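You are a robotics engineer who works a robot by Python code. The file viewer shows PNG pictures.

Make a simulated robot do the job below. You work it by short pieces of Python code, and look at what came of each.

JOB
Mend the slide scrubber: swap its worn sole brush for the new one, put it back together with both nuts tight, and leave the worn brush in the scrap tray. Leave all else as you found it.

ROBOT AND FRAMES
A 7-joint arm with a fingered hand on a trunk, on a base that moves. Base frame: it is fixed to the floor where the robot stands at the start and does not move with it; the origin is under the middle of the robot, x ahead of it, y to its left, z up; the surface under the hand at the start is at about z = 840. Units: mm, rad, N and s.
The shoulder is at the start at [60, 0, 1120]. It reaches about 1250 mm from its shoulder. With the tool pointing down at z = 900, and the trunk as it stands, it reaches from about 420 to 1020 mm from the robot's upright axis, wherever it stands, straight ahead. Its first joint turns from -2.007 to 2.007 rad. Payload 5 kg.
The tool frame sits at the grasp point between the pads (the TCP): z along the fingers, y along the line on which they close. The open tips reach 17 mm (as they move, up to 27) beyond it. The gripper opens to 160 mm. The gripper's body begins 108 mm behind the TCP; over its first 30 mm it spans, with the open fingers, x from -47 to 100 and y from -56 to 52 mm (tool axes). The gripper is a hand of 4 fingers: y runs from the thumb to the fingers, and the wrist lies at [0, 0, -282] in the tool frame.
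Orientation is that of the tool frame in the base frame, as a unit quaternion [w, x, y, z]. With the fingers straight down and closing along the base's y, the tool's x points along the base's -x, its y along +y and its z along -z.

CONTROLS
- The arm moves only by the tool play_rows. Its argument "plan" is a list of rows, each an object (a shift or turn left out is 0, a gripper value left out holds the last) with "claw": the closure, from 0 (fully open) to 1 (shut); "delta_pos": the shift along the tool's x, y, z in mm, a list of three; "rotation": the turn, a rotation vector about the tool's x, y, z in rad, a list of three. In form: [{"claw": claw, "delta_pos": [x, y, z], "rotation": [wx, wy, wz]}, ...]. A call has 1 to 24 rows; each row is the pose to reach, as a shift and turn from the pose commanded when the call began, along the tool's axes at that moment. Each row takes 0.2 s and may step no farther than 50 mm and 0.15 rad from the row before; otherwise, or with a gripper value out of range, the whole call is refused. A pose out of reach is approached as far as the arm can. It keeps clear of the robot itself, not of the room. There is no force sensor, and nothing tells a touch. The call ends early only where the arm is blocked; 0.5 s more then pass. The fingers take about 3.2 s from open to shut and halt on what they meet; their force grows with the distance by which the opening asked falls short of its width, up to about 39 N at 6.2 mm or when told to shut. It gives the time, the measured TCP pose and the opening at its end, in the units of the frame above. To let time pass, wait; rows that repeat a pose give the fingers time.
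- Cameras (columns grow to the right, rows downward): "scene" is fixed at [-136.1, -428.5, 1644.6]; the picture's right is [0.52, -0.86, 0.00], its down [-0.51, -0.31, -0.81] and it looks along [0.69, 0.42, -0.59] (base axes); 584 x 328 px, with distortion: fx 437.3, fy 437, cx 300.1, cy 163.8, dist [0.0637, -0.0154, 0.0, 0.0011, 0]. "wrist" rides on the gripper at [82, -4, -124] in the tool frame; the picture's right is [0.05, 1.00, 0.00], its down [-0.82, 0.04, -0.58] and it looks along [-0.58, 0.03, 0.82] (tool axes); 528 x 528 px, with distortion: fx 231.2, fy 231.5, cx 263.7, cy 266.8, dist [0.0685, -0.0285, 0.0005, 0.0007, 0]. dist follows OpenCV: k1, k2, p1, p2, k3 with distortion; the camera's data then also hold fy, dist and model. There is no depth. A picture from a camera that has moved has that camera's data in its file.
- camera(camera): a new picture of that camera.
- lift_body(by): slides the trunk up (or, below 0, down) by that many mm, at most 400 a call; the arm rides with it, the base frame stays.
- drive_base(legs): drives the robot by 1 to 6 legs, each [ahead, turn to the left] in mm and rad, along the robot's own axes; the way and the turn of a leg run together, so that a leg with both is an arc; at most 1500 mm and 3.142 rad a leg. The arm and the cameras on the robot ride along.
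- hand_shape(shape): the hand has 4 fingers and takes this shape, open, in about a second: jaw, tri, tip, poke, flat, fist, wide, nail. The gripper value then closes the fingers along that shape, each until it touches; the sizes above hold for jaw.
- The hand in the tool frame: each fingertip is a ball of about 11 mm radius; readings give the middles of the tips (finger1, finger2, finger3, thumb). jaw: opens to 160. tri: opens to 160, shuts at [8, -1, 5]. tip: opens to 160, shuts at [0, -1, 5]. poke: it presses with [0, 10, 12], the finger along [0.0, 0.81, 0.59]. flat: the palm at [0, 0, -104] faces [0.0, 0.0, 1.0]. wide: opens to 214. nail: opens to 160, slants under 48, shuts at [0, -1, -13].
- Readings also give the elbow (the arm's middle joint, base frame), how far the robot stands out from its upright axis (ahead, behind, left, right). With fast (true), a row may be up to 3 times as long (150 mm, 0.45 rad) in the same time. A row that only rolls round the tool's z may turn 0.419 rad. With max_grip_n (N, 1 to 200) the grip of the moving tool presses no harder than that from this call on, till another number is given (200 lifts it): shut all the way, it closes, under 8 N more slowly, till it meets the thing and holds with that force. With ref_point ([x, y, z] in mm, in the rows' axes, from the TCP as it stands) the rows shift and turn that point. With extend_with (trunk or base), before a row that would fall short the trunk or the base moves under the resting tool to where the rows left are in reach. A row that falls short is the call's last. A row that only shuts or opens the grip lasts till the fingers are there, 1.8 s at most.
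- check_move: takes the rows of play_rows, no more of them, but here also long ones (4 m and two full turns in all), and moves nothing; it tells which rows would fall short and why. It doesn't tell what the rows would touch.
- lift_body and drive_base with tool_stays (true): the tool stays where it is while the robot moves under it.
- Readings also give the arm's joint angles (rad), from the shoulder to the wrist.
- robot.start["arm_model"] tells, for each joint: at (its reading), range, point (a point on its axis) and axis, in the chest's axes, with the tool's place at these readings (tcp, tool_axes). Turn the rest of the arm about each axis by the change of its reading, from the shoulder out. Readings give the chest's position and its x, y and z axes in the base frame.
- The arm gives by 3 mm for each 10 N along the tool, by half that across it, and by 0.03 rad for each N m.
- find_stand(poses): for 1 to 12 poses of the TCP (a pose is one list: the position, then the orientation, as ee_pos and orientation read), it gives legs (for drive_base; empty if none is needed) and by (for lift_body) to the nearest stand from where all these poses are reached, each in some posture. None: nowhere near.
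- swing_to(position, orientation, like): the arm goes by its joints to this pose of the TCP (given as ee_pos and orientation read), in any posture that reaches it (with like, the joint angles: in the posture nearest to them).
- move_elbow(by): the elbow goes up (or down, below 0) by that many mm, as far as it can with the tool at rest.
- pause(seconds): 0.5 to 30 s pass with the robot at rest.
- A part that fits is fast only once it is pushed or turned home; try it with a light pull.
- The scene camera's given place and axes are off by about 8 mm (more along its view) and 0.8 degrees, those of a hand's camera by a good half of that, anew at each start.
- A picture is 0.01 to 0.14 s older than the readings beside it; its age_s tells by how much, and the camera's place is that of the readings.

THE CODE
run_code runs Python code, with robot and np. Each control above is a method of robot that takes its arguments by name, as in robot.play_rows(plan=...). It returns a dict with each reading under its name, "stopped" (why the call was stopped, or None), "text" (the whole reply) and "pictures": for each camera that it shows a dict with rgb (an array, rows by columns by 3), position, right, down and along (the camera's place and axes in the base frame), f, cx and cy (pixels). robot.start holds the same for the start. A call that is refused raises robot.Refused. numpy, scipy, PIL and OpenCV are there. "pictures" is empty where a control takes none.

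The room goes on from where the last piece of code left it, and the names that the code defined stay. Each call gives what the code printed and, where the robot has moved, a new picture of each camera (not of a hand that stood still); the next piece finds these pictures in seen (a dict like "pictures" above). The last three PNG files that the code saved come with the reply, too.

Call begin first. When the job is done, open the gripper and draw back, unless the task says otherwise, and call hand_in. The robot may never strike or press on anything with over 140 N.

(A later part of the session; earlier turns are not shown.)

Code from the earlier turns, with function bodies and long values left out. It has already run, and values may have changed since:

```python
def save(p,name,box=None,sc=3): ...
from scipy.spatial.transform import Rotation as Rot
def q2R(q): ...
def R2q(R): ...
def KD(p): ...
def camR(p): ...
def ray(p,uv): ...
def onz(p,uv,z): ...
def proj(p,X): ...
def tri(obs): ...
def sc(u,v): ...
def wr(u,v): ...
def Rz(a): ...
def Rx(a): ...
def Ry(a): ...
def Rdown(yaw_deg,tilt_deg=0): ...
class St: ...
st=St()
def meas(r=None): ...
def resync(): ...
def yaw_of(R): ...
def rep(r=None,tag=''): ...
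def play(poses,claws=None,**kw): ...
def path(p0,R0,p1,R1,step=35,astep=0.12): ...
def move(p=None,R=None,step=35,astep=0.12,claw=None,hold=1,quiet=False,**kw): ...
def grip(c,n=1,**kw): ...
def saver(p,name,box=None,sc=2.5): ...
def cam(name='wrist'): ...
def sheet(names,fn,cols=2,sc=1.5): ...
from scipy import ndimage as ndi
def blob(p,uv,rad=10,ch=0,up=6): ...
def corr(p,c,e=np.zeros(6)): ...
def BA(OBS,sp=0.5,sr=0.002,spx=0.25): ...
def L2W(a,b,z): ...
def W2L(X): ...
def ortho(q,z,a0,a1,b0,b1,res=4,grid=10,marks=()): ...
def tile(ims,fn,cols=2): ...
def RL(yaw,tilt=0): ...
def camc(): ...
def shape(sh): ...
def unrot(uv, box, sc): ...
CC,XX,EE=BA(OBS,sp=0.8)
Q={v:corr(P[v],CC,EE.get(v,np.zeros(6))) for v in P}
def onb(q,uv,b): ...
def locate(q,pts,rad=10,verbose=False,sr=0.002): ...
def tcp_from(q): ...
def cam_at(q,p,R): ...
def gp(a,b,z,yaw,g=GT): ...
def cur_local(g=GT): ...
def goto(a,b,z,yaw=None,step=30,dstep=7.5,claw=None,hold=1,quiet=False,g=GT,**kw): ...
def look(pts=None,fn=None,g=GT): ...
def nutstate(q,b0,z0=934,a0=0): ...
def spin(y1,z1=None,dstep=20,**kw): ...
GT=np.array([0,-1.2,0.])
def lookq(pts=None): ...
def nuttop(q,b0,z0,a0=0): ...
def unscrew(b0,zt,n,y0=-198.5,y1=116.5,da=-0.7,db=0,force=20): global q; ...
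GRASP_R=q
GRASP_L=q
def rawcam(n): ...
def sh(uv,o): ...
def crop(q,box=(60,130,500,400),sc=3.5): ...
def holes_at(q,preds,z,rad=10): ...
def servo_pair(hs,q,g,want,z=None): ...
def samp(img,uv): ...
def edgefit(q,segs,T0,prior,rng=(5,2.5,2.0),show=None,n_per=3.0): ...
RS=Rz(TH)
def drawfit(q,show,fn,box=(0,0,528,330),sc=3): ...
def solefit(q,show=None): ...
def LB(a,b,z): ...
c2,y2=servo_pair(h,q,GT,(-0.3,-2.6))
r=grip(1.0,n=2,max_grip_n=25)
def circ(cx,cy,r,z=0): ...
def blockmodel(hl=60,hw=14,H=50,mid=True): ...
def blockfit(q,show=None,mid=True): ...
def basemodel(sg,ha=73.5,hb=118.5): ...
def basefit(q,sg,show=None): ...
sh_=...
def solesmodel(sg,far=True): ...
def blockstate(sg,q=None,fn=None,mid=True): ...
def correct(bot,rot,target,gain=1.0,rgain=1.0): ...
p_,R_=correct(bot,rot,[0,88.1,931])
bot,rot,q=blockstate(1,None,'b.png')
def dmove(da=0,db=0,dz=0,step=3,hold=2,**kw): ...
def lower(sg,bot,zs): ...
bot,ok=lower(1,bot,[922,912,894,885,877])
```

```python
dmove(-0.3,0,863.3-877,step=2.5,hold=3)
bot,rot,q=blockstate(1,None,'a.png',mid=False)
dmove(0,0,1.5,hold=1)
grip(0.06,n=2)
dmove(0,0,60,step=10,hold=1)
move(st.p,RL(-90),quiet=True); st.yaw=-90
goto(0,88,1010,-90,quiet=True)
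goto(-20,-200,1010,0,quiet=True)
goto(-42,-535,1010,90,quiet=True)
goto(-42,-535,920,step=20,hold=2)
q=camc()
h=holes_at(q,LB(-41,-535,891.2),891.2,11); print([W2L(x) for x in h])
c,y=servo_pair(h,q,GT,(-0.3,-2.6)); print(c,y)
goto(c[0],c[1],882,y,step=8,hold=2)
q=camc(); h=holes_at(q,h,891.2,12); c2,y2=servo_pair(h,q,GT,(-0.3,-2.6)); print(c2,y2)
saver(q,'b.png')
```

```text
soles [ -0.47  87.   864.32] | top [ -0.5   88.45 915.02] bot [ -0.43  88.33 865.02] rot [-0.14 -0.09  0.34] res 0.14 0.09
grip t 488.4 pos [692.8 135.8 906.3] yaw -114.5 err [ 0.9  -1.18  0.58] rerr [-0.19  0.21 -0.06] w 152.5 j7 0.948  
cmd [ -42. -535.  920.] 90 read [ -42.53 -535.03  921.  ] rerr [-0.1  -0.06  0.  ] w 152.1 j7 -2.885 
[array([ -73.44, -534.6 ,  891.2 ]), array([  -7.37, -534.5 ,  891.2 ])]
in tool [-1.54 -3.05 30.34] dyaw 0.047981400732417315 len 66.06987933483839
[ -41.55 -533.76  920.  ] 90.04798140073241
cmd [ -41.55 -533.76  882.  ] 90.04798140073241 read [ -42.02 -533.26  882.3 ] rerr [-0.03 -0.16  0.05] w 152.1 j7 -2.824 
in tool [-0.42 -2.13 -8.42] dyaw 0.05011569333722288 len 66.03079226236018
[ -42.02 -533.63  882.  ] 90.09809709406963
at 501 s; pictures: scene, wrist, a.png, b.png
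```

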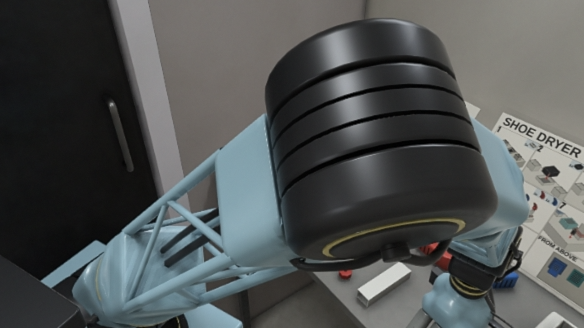

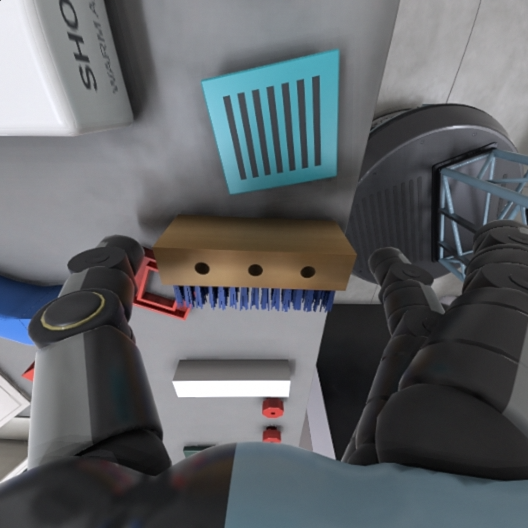

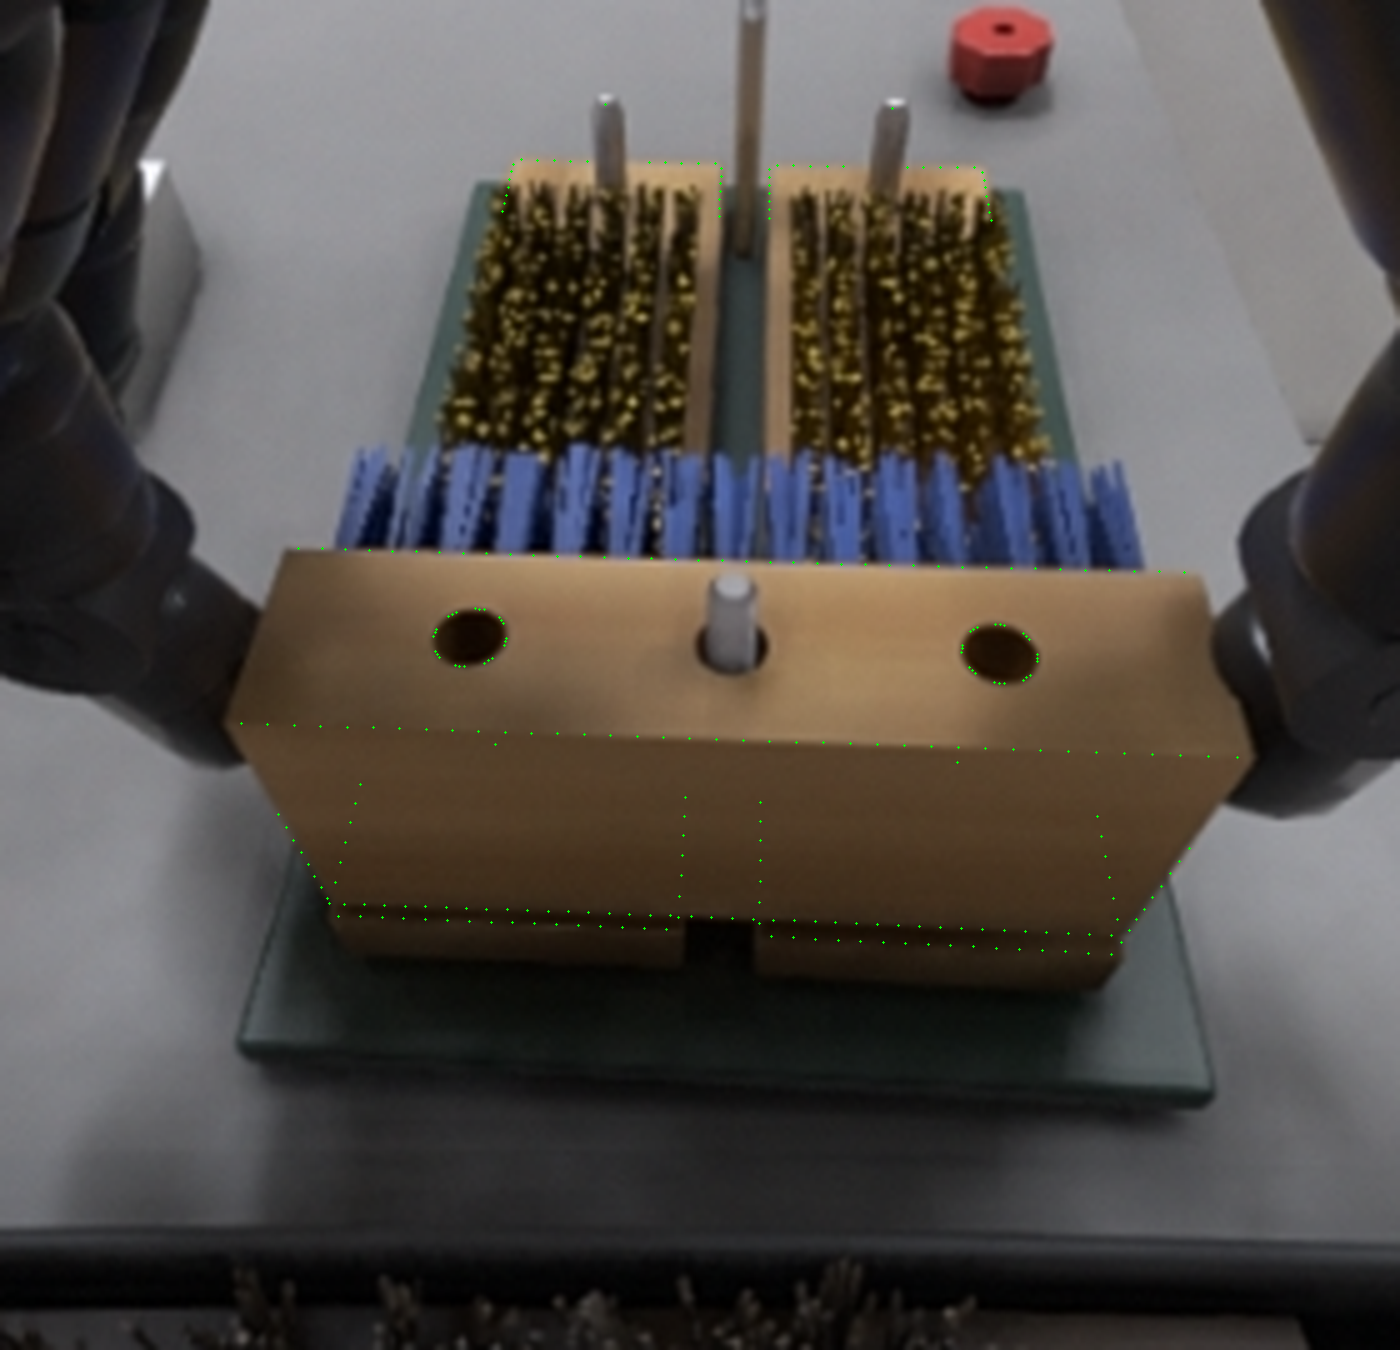

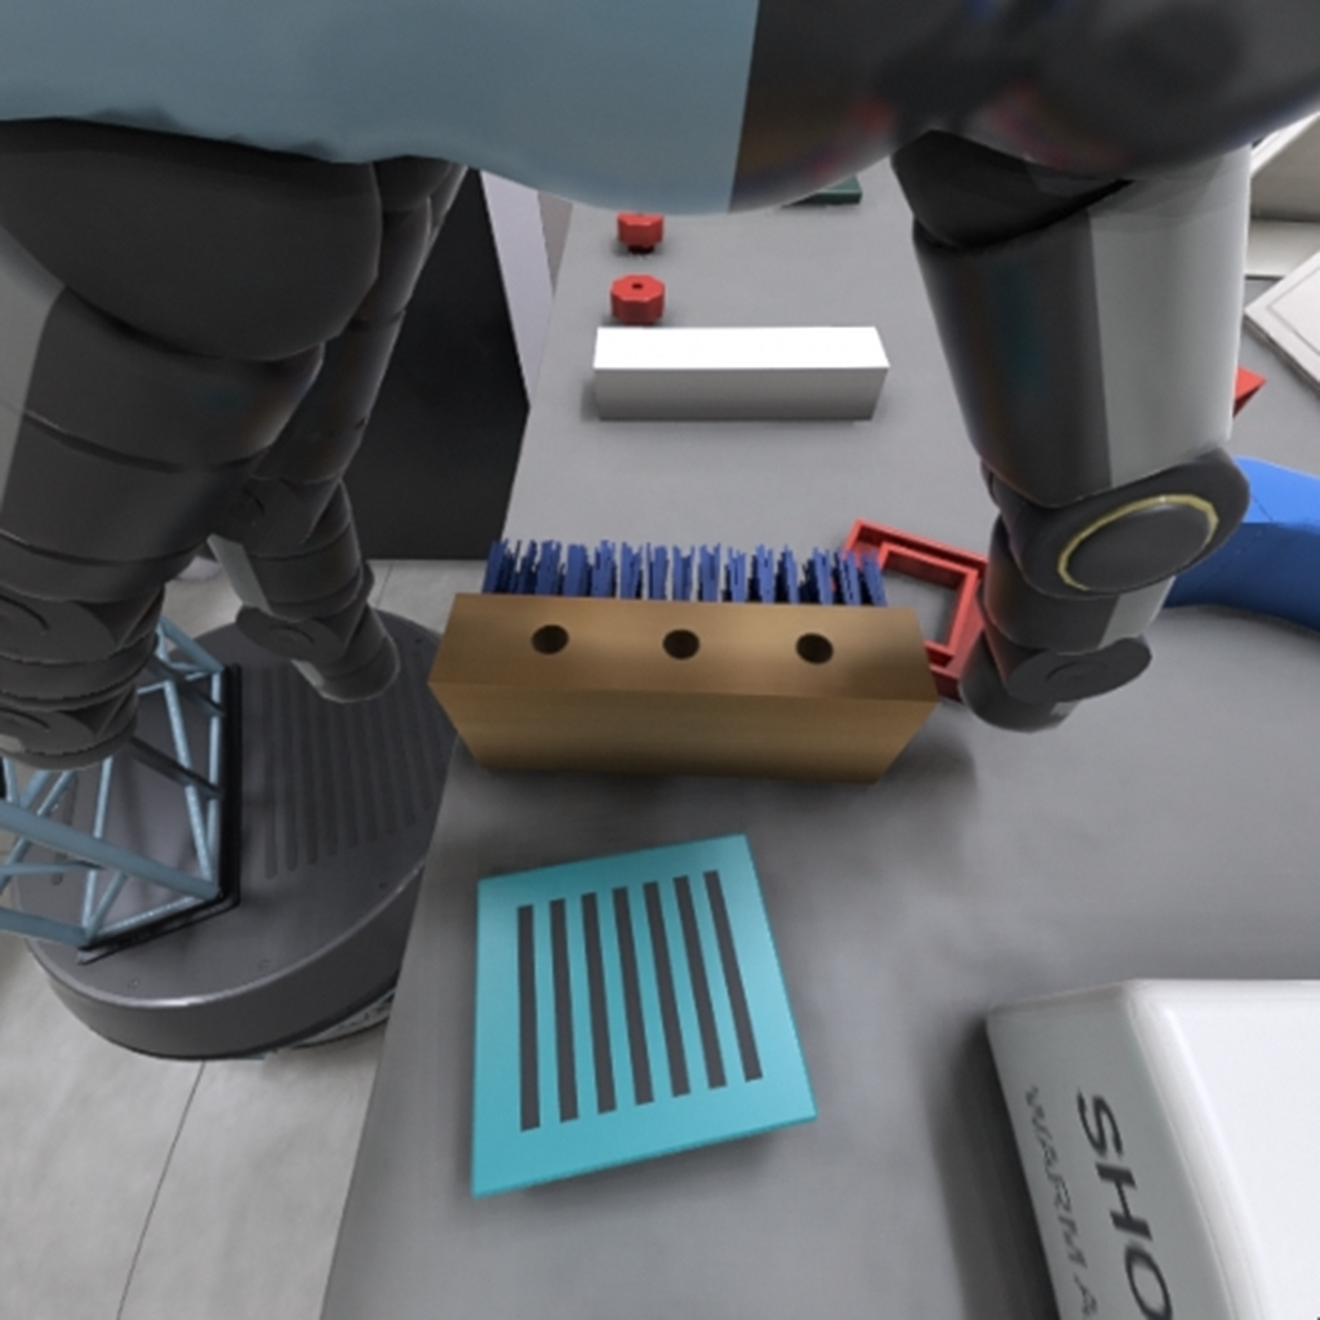

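```python
r=grip(1.0,n=2,max_grip_n=25); print(r['fingertips'])
goto(c[0],c[1],910,step=6,quiet=True)
goto(c[0],c[1],1010,quiet=True)
goto(-1.8,-88,1010,90,quiet=True)
goto(-1.8,-88,976,step=10,hold=2)
def solesmodel(sg):
    m=[]
    for a0,b0 in[(-33,0),(32.9,-0.4)]:
        m+=[((a0-25,b0+sg*105,0),(a0+25,b0+sg*105,0)),((a0-26.8,b0+sg*103,0),(a0-26.8,b0+sg*82,0)),((a0+26.8,b0+sg*103,0),(a0+26.8,b0+sg*82,0))]
    m+=[((-58,102.3,50),(-8,102.3,50)),((58,102.3,50),(8,102.3,50)),((-60.2,76,50),(-60.2,100,50)),((59.8,76,50),(59.8,100,50))]
    return m
bot,rot,q=blockstate(-1,None,'a.png')
p_,R_=correct(bot,rot,[0,-88.1,931]); move(p_,R_,hold=2,quiet=True)
bot,rot,q=blockstate(-1,None,'b.png')
```

```text
grip t 503.2 pos [ 391.  -408.8  882.2] yaw 65.3 err [-0.22  0.65  0.2 ] rerr [-0.1  -0.06  0.05] w 110.1 j7 -2.824  
[[29.8, 107.9, -2.8], [0.3, 64.3, 6.3], [-30.1, 107.7, -2.9], [0.1, -72.0, 4.1]]
cmd [ -1.8 -88.  976. ] 90 read [ -2.74 -88.68 977.  ] rerr [-0.1  -0.06  0.1 ] w 116.9 j7 -2.149 
soles [  0.34 -88.11 864.77] | top [  0.02 -87.59 984.06] bot [  0.62 -88.55 934.07] rot [-1.1  -0.69  0.24] res 0.10 0.14
soles [ -1.56 -87.44 865.21] | top [ -0.42 -87.92 981.13] bot [ -0.67 -87.96 931.13] rot [-0.04  0.29 -0.29] res 0.09 0.14
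at 512 s; pictures: scene, wrist, a.png, b.png
```

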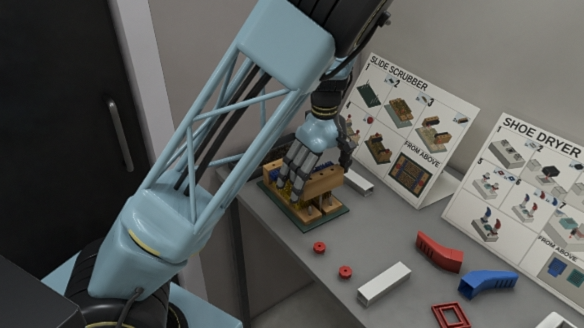

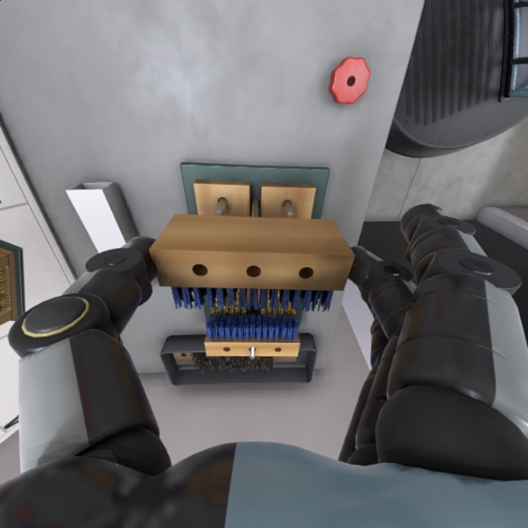

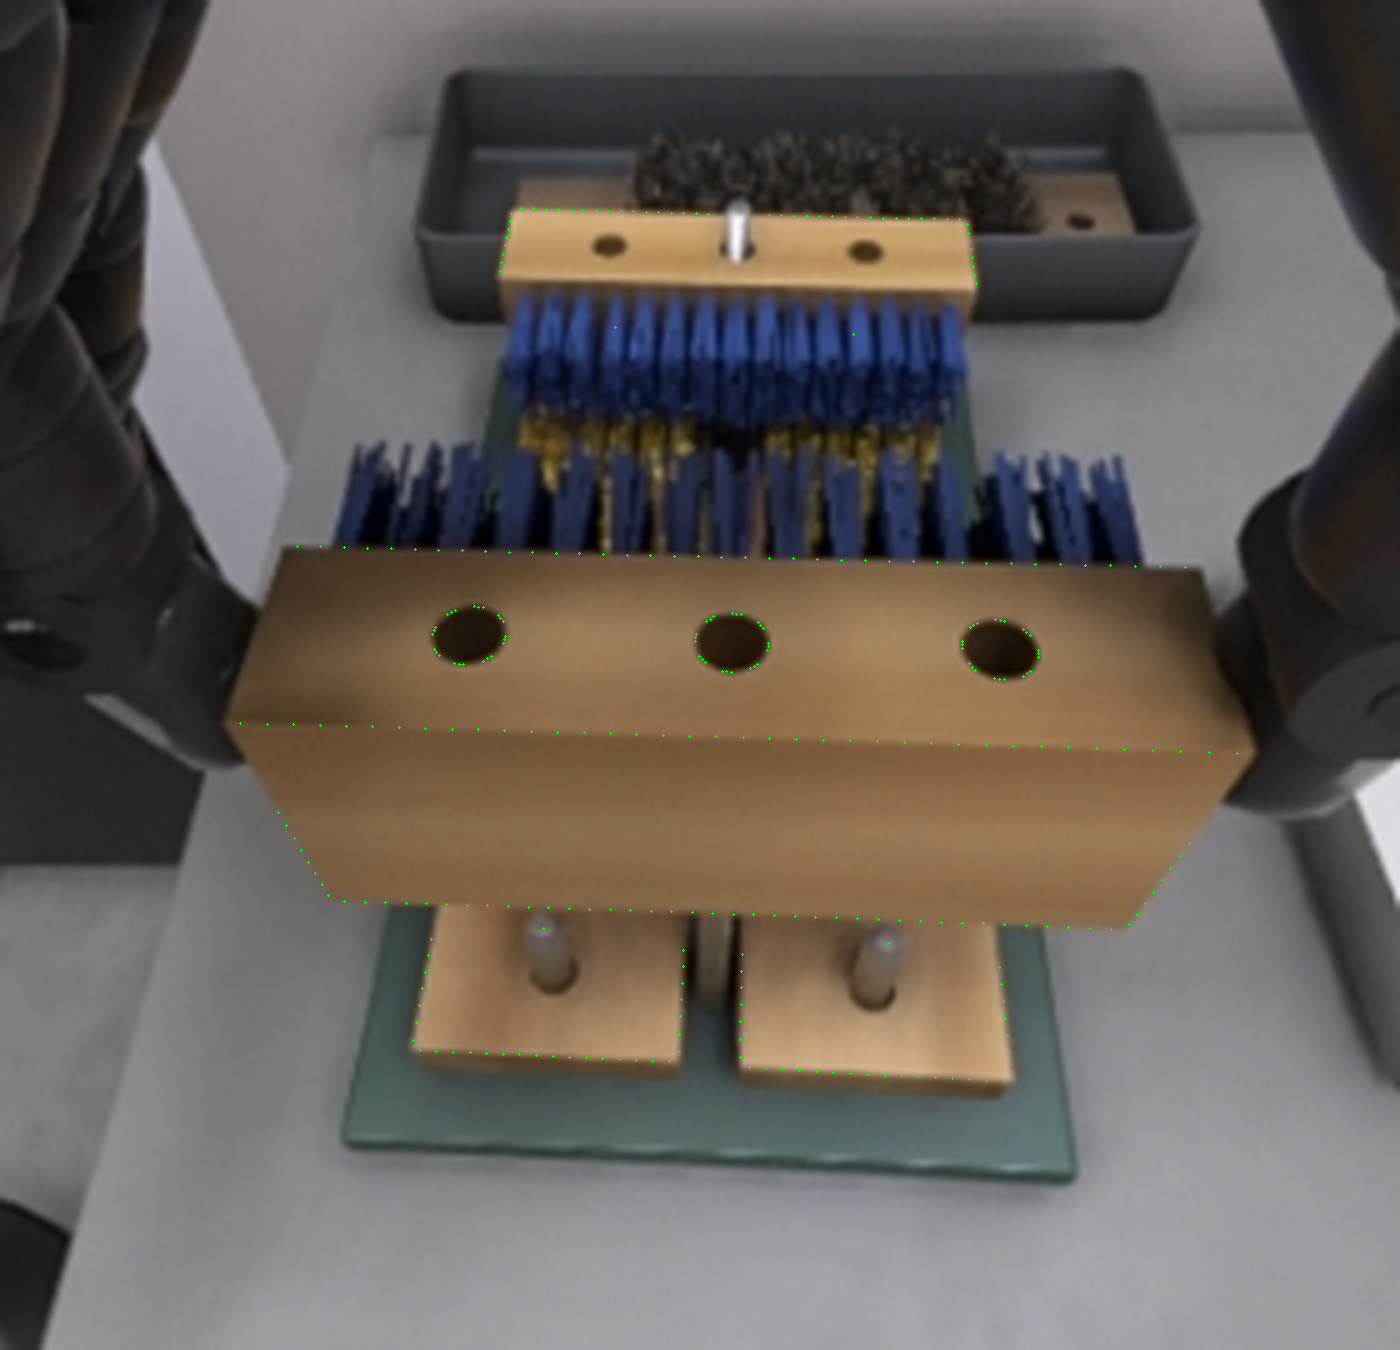

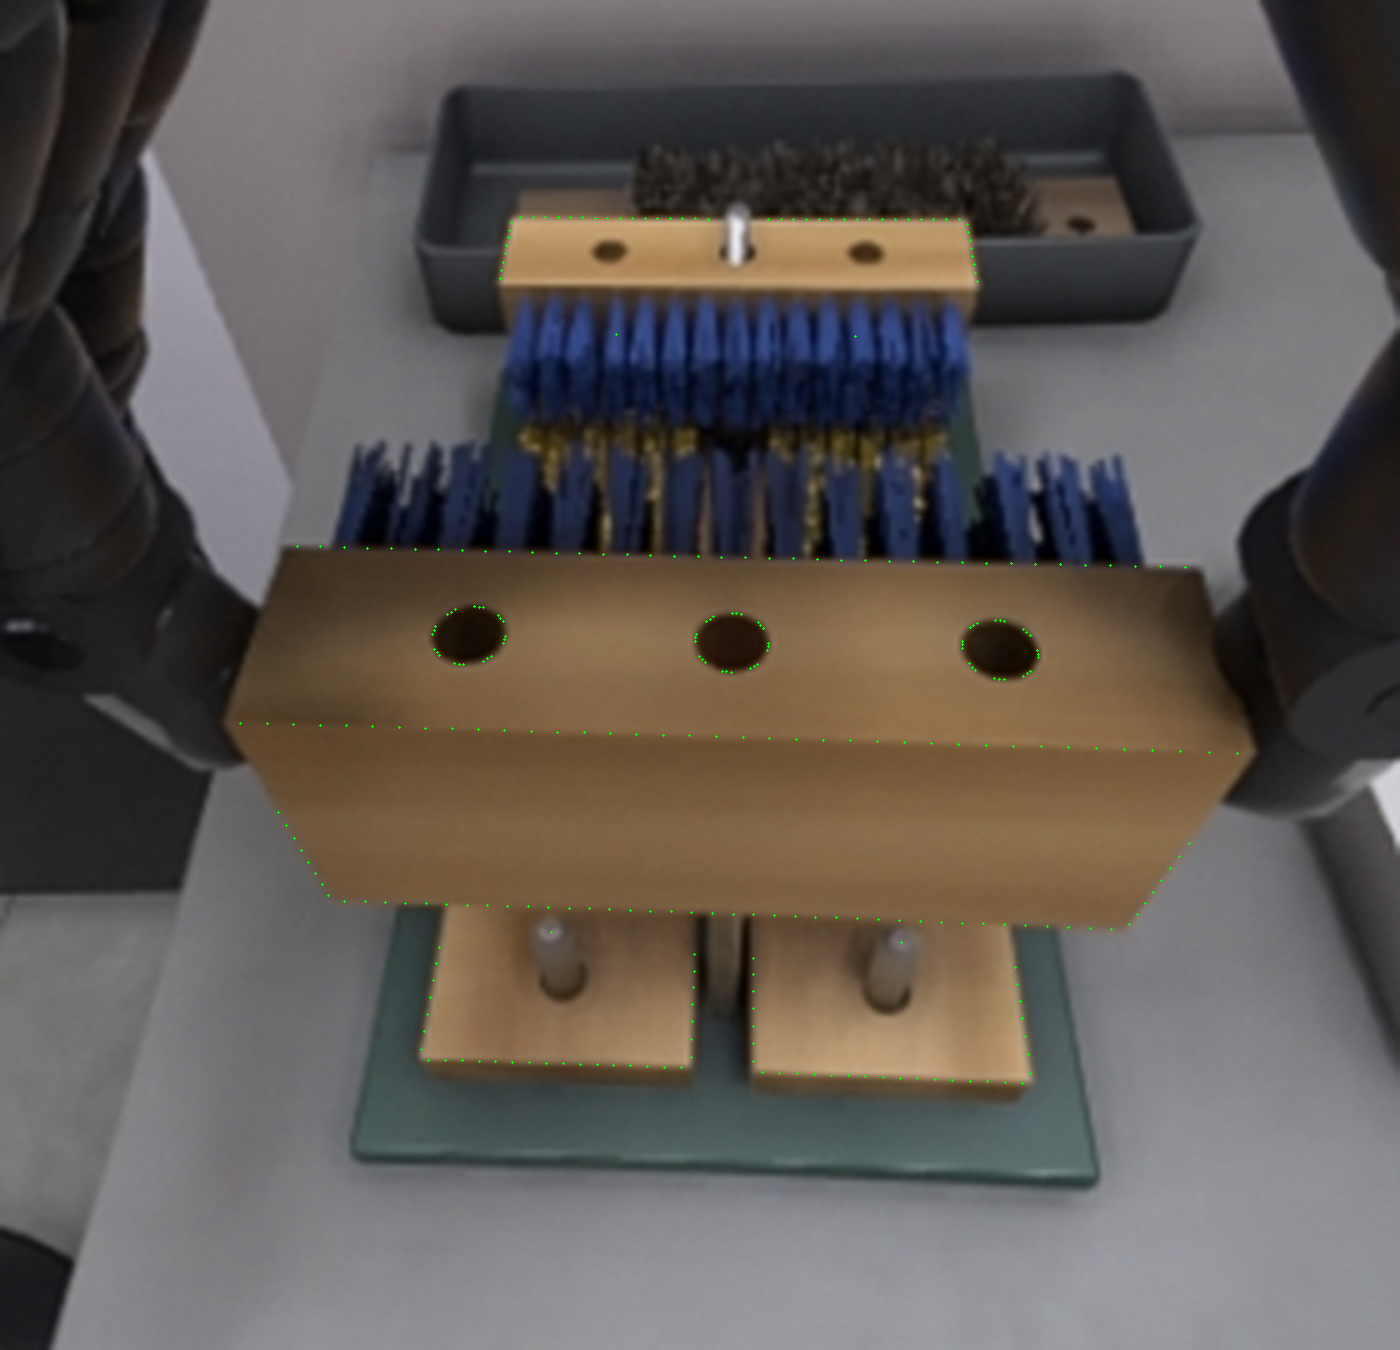

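```python
bot,ok=lower(-1,bot,[922,912,894,885,877])
if ok:
    dmove(0,0,863.3-877,step=2.5,hold=3)
    bot,rot,q=blockstate(-1,None,'a.png',mid=False)
```

```text
soles [ -0.98 -88.54 866.31] | top [  1.1  -88.36 972.11] bot [  0.9  -88.47 922.11] rot [-0.13  0.23 -0.23] res 0.09 0.13
soles [  0.25 -88.71 865.62] | top [  0.98 -87.78 963.  ] bot [  0.87 -87.98 913.  ] rot [-0.23  0.13 -0.24] res 0.06 0.13
soles [ -0.52 -88.31 865.1 ] | top [  0.55 -88.75 944.2 ] bot [  0.42 -89.07 894.2 ] rot [-0.36  0.16 -0.24] res 0.12 0.12
soles [  0.69 -88.66 865.94] | top [  0.34 -87.76 935.69] bot [  0.16 -87.8  885.69] rot [-0.05  0.21 -0.22] res 0.09 0.13
soles [ -0.07 -88.03 864.9 ] | top [  0.28 -87.92 927.38] bot [  0.15 -87.75 877.38] rot [ 0.19  0.14 -0.23] res 0.07 0.13
soles [  0.61 -88.96 866.37] | top [ -0.24 -87.68 914.41] bot [ -0.29 -87.53 864.42] rot [ 0.17  0.05 -0.27] res 0.05 0.12
at 521 s; pictures: scene, wrist, a.png
```

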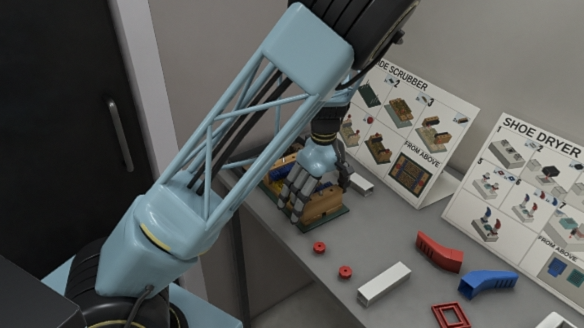

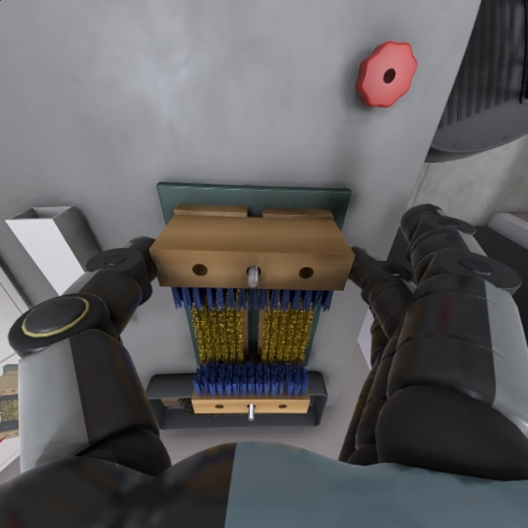

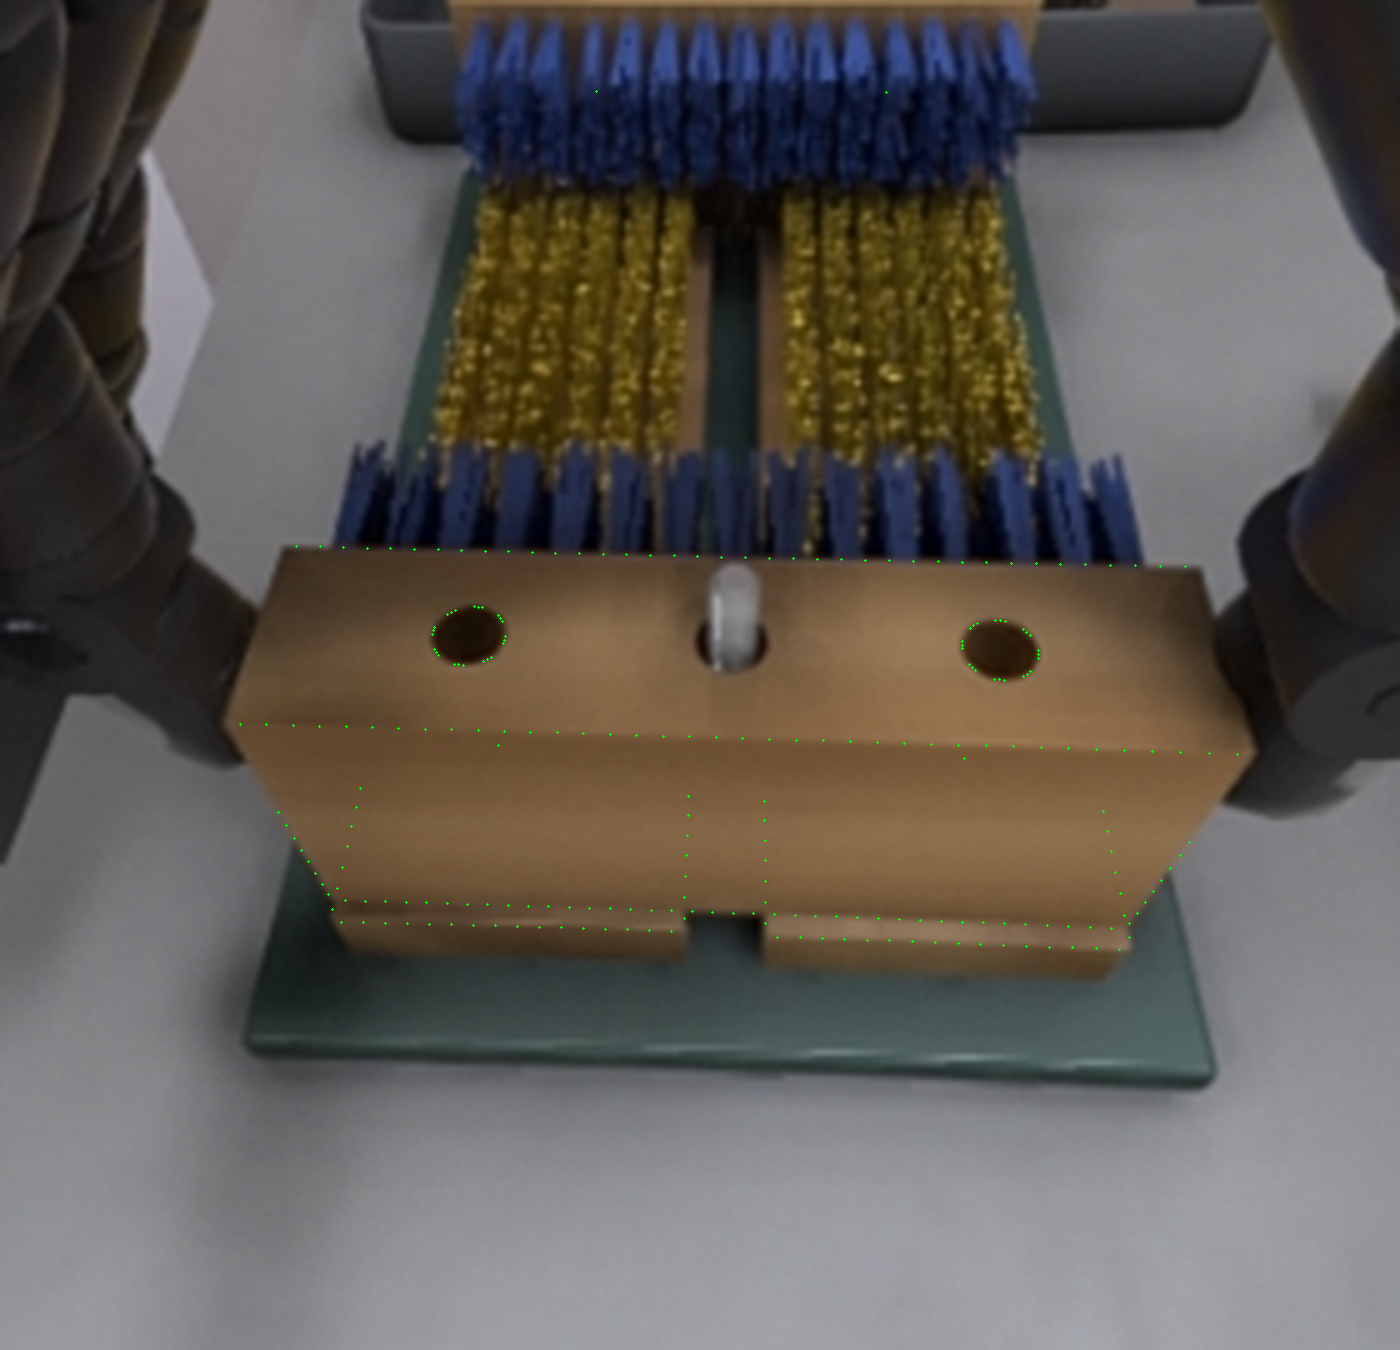

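```python
dmove(0,0,1.5,hold=1)
grip(0.06,n=2)
dmove(0,0,60,step=10,hold=1)
move(st.p,RL(90),quiet=True); st.yaw=90
VS=[]
for n,(a,b,z,y) in dict(A=(0,-60,975,90),B=(70,-10,985,0),C=(0,70,975,-90),D=(-50,0,985,-180)).items():
    goto(a,b,z,y,hold=2,quiet=True); rawcam(n); VS.append(n)
X4={k:XX[k] for k in ['LF','LN','RF','RN']}
ims=[]
for v in VS:
    Q[v],e=locate(Q[v],X4,verbose=True); print(e[:3])
    for b in (88,-88): ims.append(ortho(Q[v],926.5,-12,12,b-12,b+12,16,2,marks=[(0,b,2.3)]))
tile(ims,'a.png',4); sheet(VS,'b.png')
```

```text
grip t 523.4 pos [612.9 -21.8 908.4] yaw 64.7 err [-0.19 -0.96  1.77] rerr [-0.11 -0.09 -0.33] w 151.9 j7 -2.079  
['LF', 'LN', 'RF', 'RN'] [-0.01 -0.13  0.07  0.1  -0.03  0.11 -0.   -0.09]
[-0.46  0.88 -1.03]
['LF', 'LN', 'RF', 'RN'] [-0.29  0.07  0.14 -0.08  0.17  0.09 -0.04 -0.06]
[-0.22  0.1  -1.22]
['LF', 'LN', 'RF', 'RN'] [-0.    0.22 -0.07 -0.18  0.11 -0.09  0.    0.04]
[-1.21 -0.33 -0.42]
['LF', 'LN', 'RF', 'RN'] [ 0.11 -0.04 -0.13  0.08 -0.03 -0.02  0.02 -0.01]
[ 0.42 -0.41 -0.37]
at 535 s; pictures: scene, wrist, a.png, b.png
```

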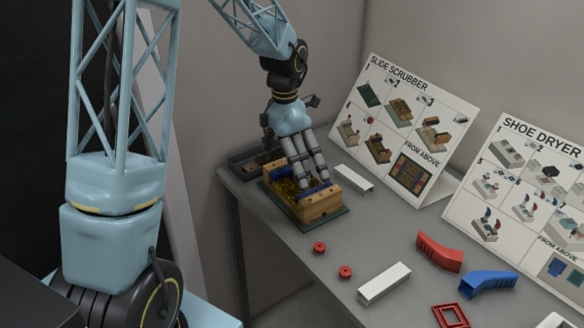

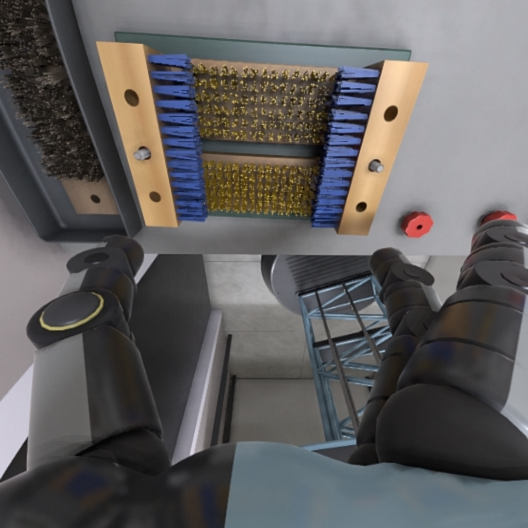

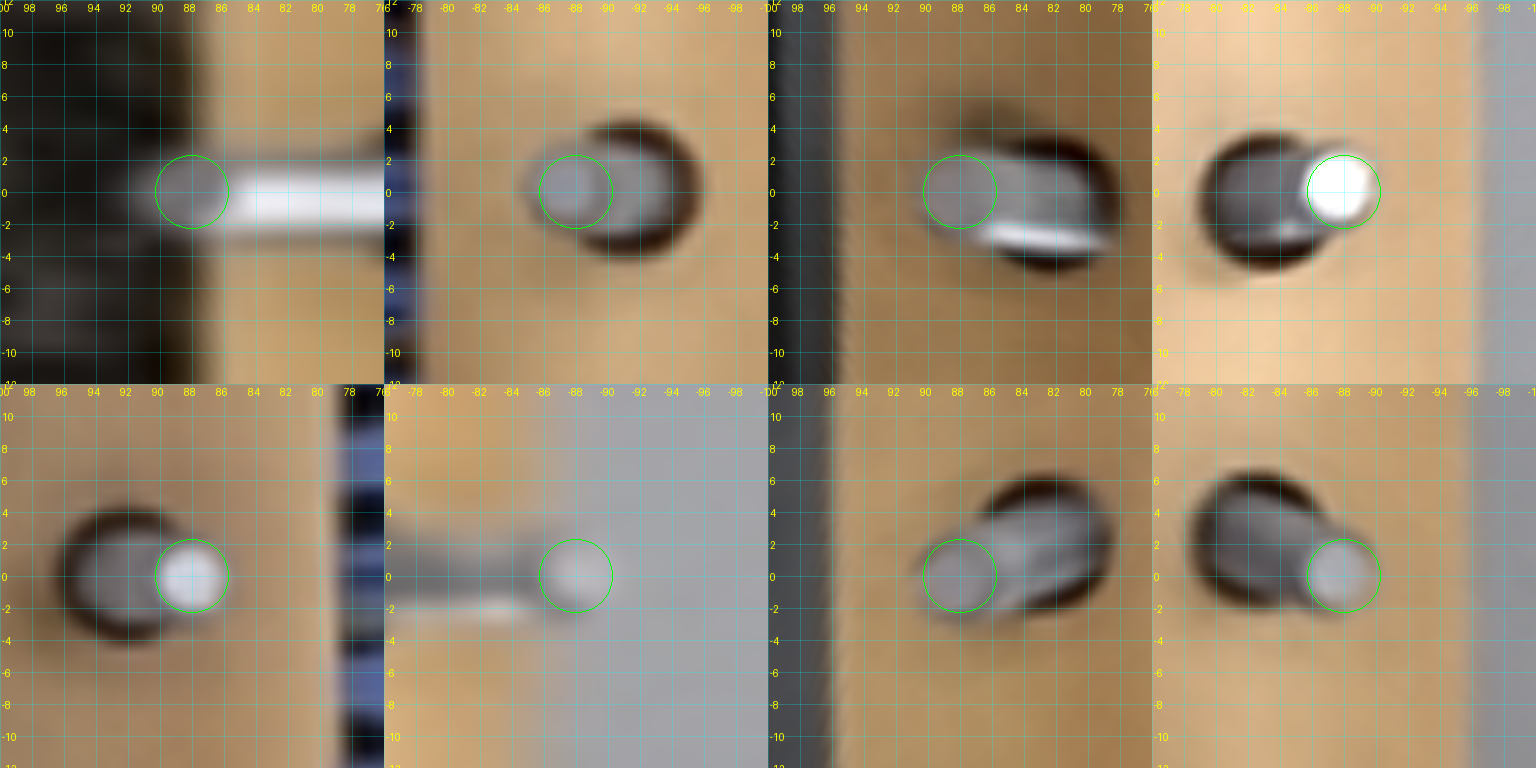

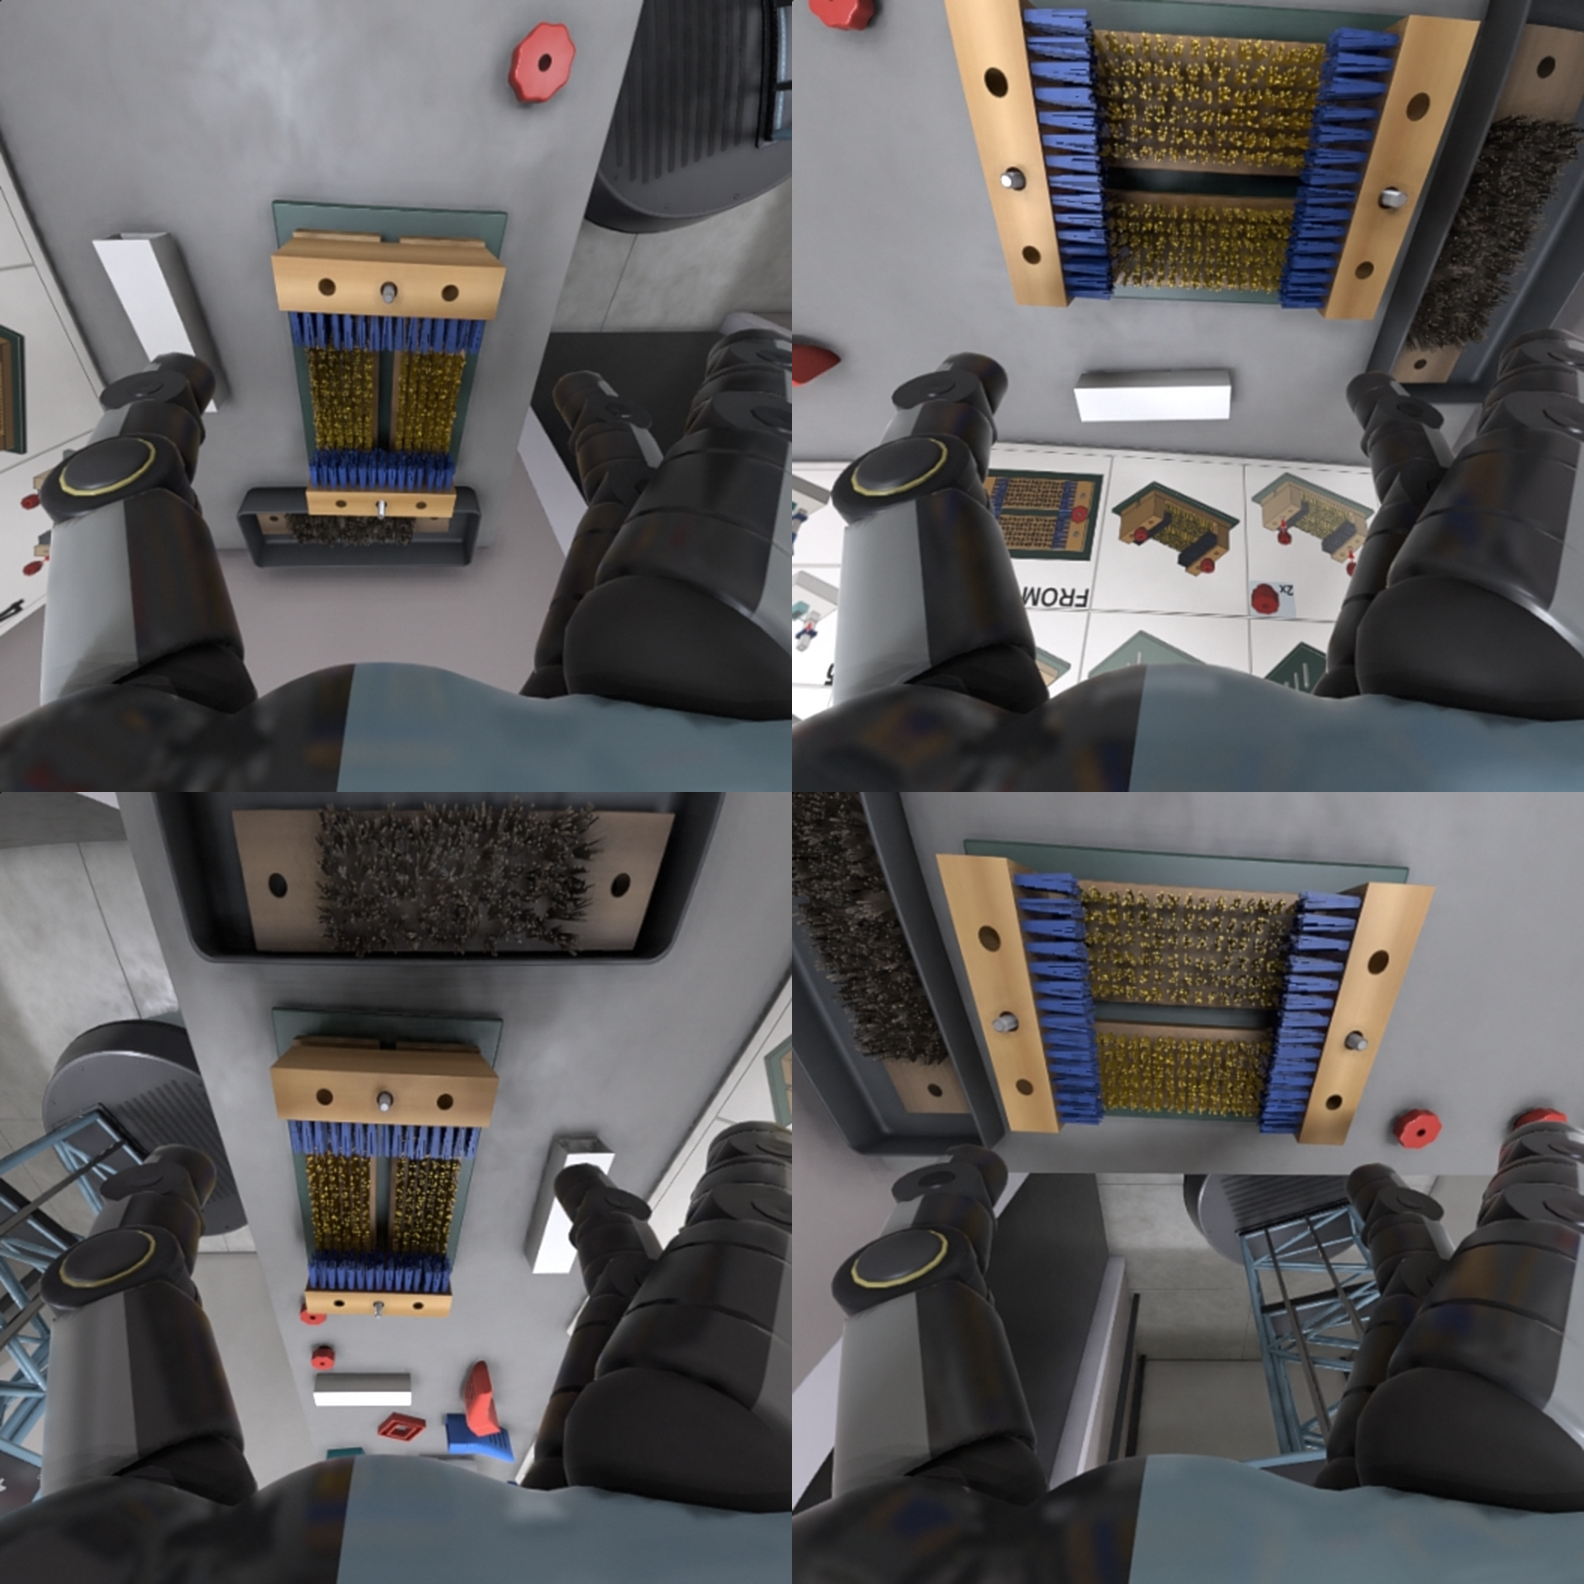

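```python
bA=blob(Q['A'],sh((545,63),(0,0)),rad=9); bD=blob(Q['D'],sh((1421,1132),(792,792)),rad=6)
X,e=tri([(Q['A'],bA[0]),(Q['D'],bD[0])]); N2=W2L(X); print(N2,e)
def nutpx(q,u0=(257.5,263)):
    g=ndi.gaussian_filter(q['rgb'][:,:,0].astype(float),1.5); x,y=int(round(u0[0])),int(round(u0[1]))
    sub=g[y-6:y+7,x-6:x+7]; j,i=np.unravel_index(sub.argmin(),sub.shape)
    return blob(q,(x-6+i,y-6+j),rad=9)
def nut_in_tool(q,x=None,z=None):
    p,R=tcp_from(q); b=nutpx(q); o,d=ray(q,b[0]); o=R.T@(o-p); d=R.T@d
    t=(x-o[0])/d[0] if x is not None else (z-o[2])/d[2]
    return o+t*d,b
goto(N2[0],N2[1],985,90,claw=0.72,quiet=True)
goto(N2[0],N2[1],885,step=20,quiet=True)
goto(N2[0],N2[1],859.5,step=5,hold=2)
q=camc(); zt=(tcp_from(q)[0][2]+meas()[0][2]+860)/3; print('tcp z',zt,nut_in_tool(q,z=zt-N2[2]))
saver(q,'a.png',(160,160,360,360),5)
```

```text
[ -73.45 -185.39  859.91] [0.06, 0.06]
cmd [ -73.45 -185.39  859.5 ] 90 read [ -72.43 -185.44  859.6 ] rerr [-0.1  -0.06  0.1 ] w 45.6 j7 -2.325 
tcp z 859.7575433469395 (array([-0.44,  1.37, -0.15]), (array([260.65, 262.45]), np.float64(4.457335758346938)))
at 547 s; pictures: scene, wrist, a.png
```

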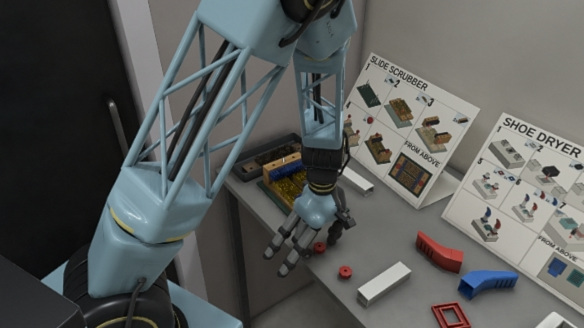

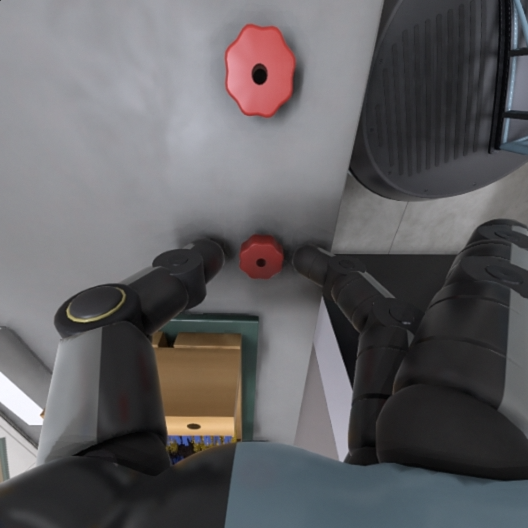

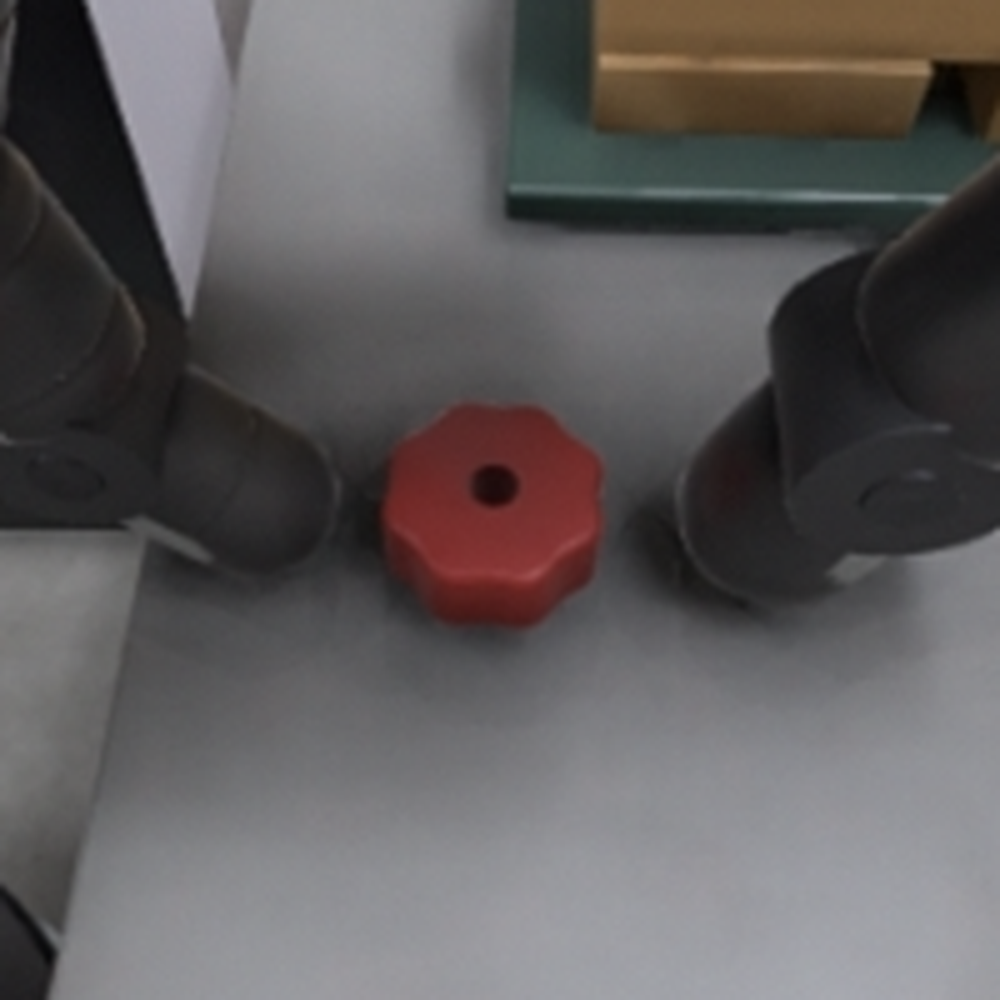

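```python
goto(N2[0]-2.0,N2[1],859.2,hold=2,quiet=True)
q=camc(); print(nut_in_tool(q,x=-0.4))
r=grip(1.0,n=2,max_grip_n=20); print(r['fingertips'])
goto(N2[0]-2,N2[1],885,step=6,hold=2,quiet=True)
q=camc(); print(nut_in_tool(q,x=-0.4)); saver(q,'a.png',(160,160,360,360),5)
goto(N2[0]-2,N2[1],985,quiet=True)
goto(-0.7,88.1,985,quiet=True)
goto(-0.7,88.1,951,step=8,hold=2)
def blockloc(q,sg,show=None):
    """camera corrected with the edges and holes of the seated side block"""
    m=[((-58,sg*102.1,0),(-24,sg*102.1,0)),((58,sg*102.1,0),(24,sg*102.1,0)),((-60,sg*76,0),(-60,sg*100,0)),((60,sg*76,0),(60,sg*100,0))]
    return m
def nutover(sg,fn=None):
    q=camc(); q2,e=locate(q,X4,verbose=True)
    t,b=nut_in_tool(q2,x=-0.4); p,R=tcp_from(q2); X=W2L(p+R@t)
    print('nut top',X,'in tool',t,'px',b[0],'r',round(b[1],2),'e',e[:3],'tcp z',round(p[2],1))
    if fn: saver(q2,fn,(160,160,360,360),5)
    return X,q2
X,q=nutover(1,'b.png')
```

```text
(array([-0.4 , -0.85,  0.11]), (array([257.27, 262.05]), np.float64(4.435461571743671)))
grip t 549.4 pos [507.1 -78.7 859.3] yaw 65.3 err [0.81 0.19 0.1 ] rerr [-0.1  -0.06  0.1 ] w 24.8 j7 -2.321  
[[29.5, 103.6, 0.6], [0.8, 22.0, 5.8], [-30.9, 107.3, -0.8], [0.0, -22.1, 3.3]]
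(array([-0.4 ,  1.08, -0.76]), (array([260.21, 262.9 ]), np.float64(4.442433223290478)))
cmd [ -0.7  88.1 951. ] 90 read [ -2.36  87.24 951.9 ] rerr [-0.16  0.03  0.1 ] w 24.8 j7 -2.077 
Traceback (most recent call last):
  File "code55", line 20, in <module>
    X,q=nutover(1,'b.png')
        ~~~~~~~^^^^^^^^^^^
  File "code55", line 15, in nutover
    q=camc(); q2,e=locate(q,X4,verbose=True)
                   ~~~~~~^^^^^^^^^^^^^^^^^^^
  File "code11", line 15, in locate
    o=least_squares(f,np.zeros(6),x_scale=[1,1,1,.002,.002,.002])
  File "code11", line 14, in f
    return np.r_[np.concatenate([(proj(qq,X)[0]-u)/0.15 for X,u,_ in ob]),e[:3]/3,e[3:]/sr]
                 ~~~~~~~~~~~~~~^^^^^^^^^^^^^^^^^^^^^^^^^^^^^^^^^^^^^^^^^^
ValueError: need at least one array to concatenate
at 556 s; pictures: scene, wrist, a.png
```

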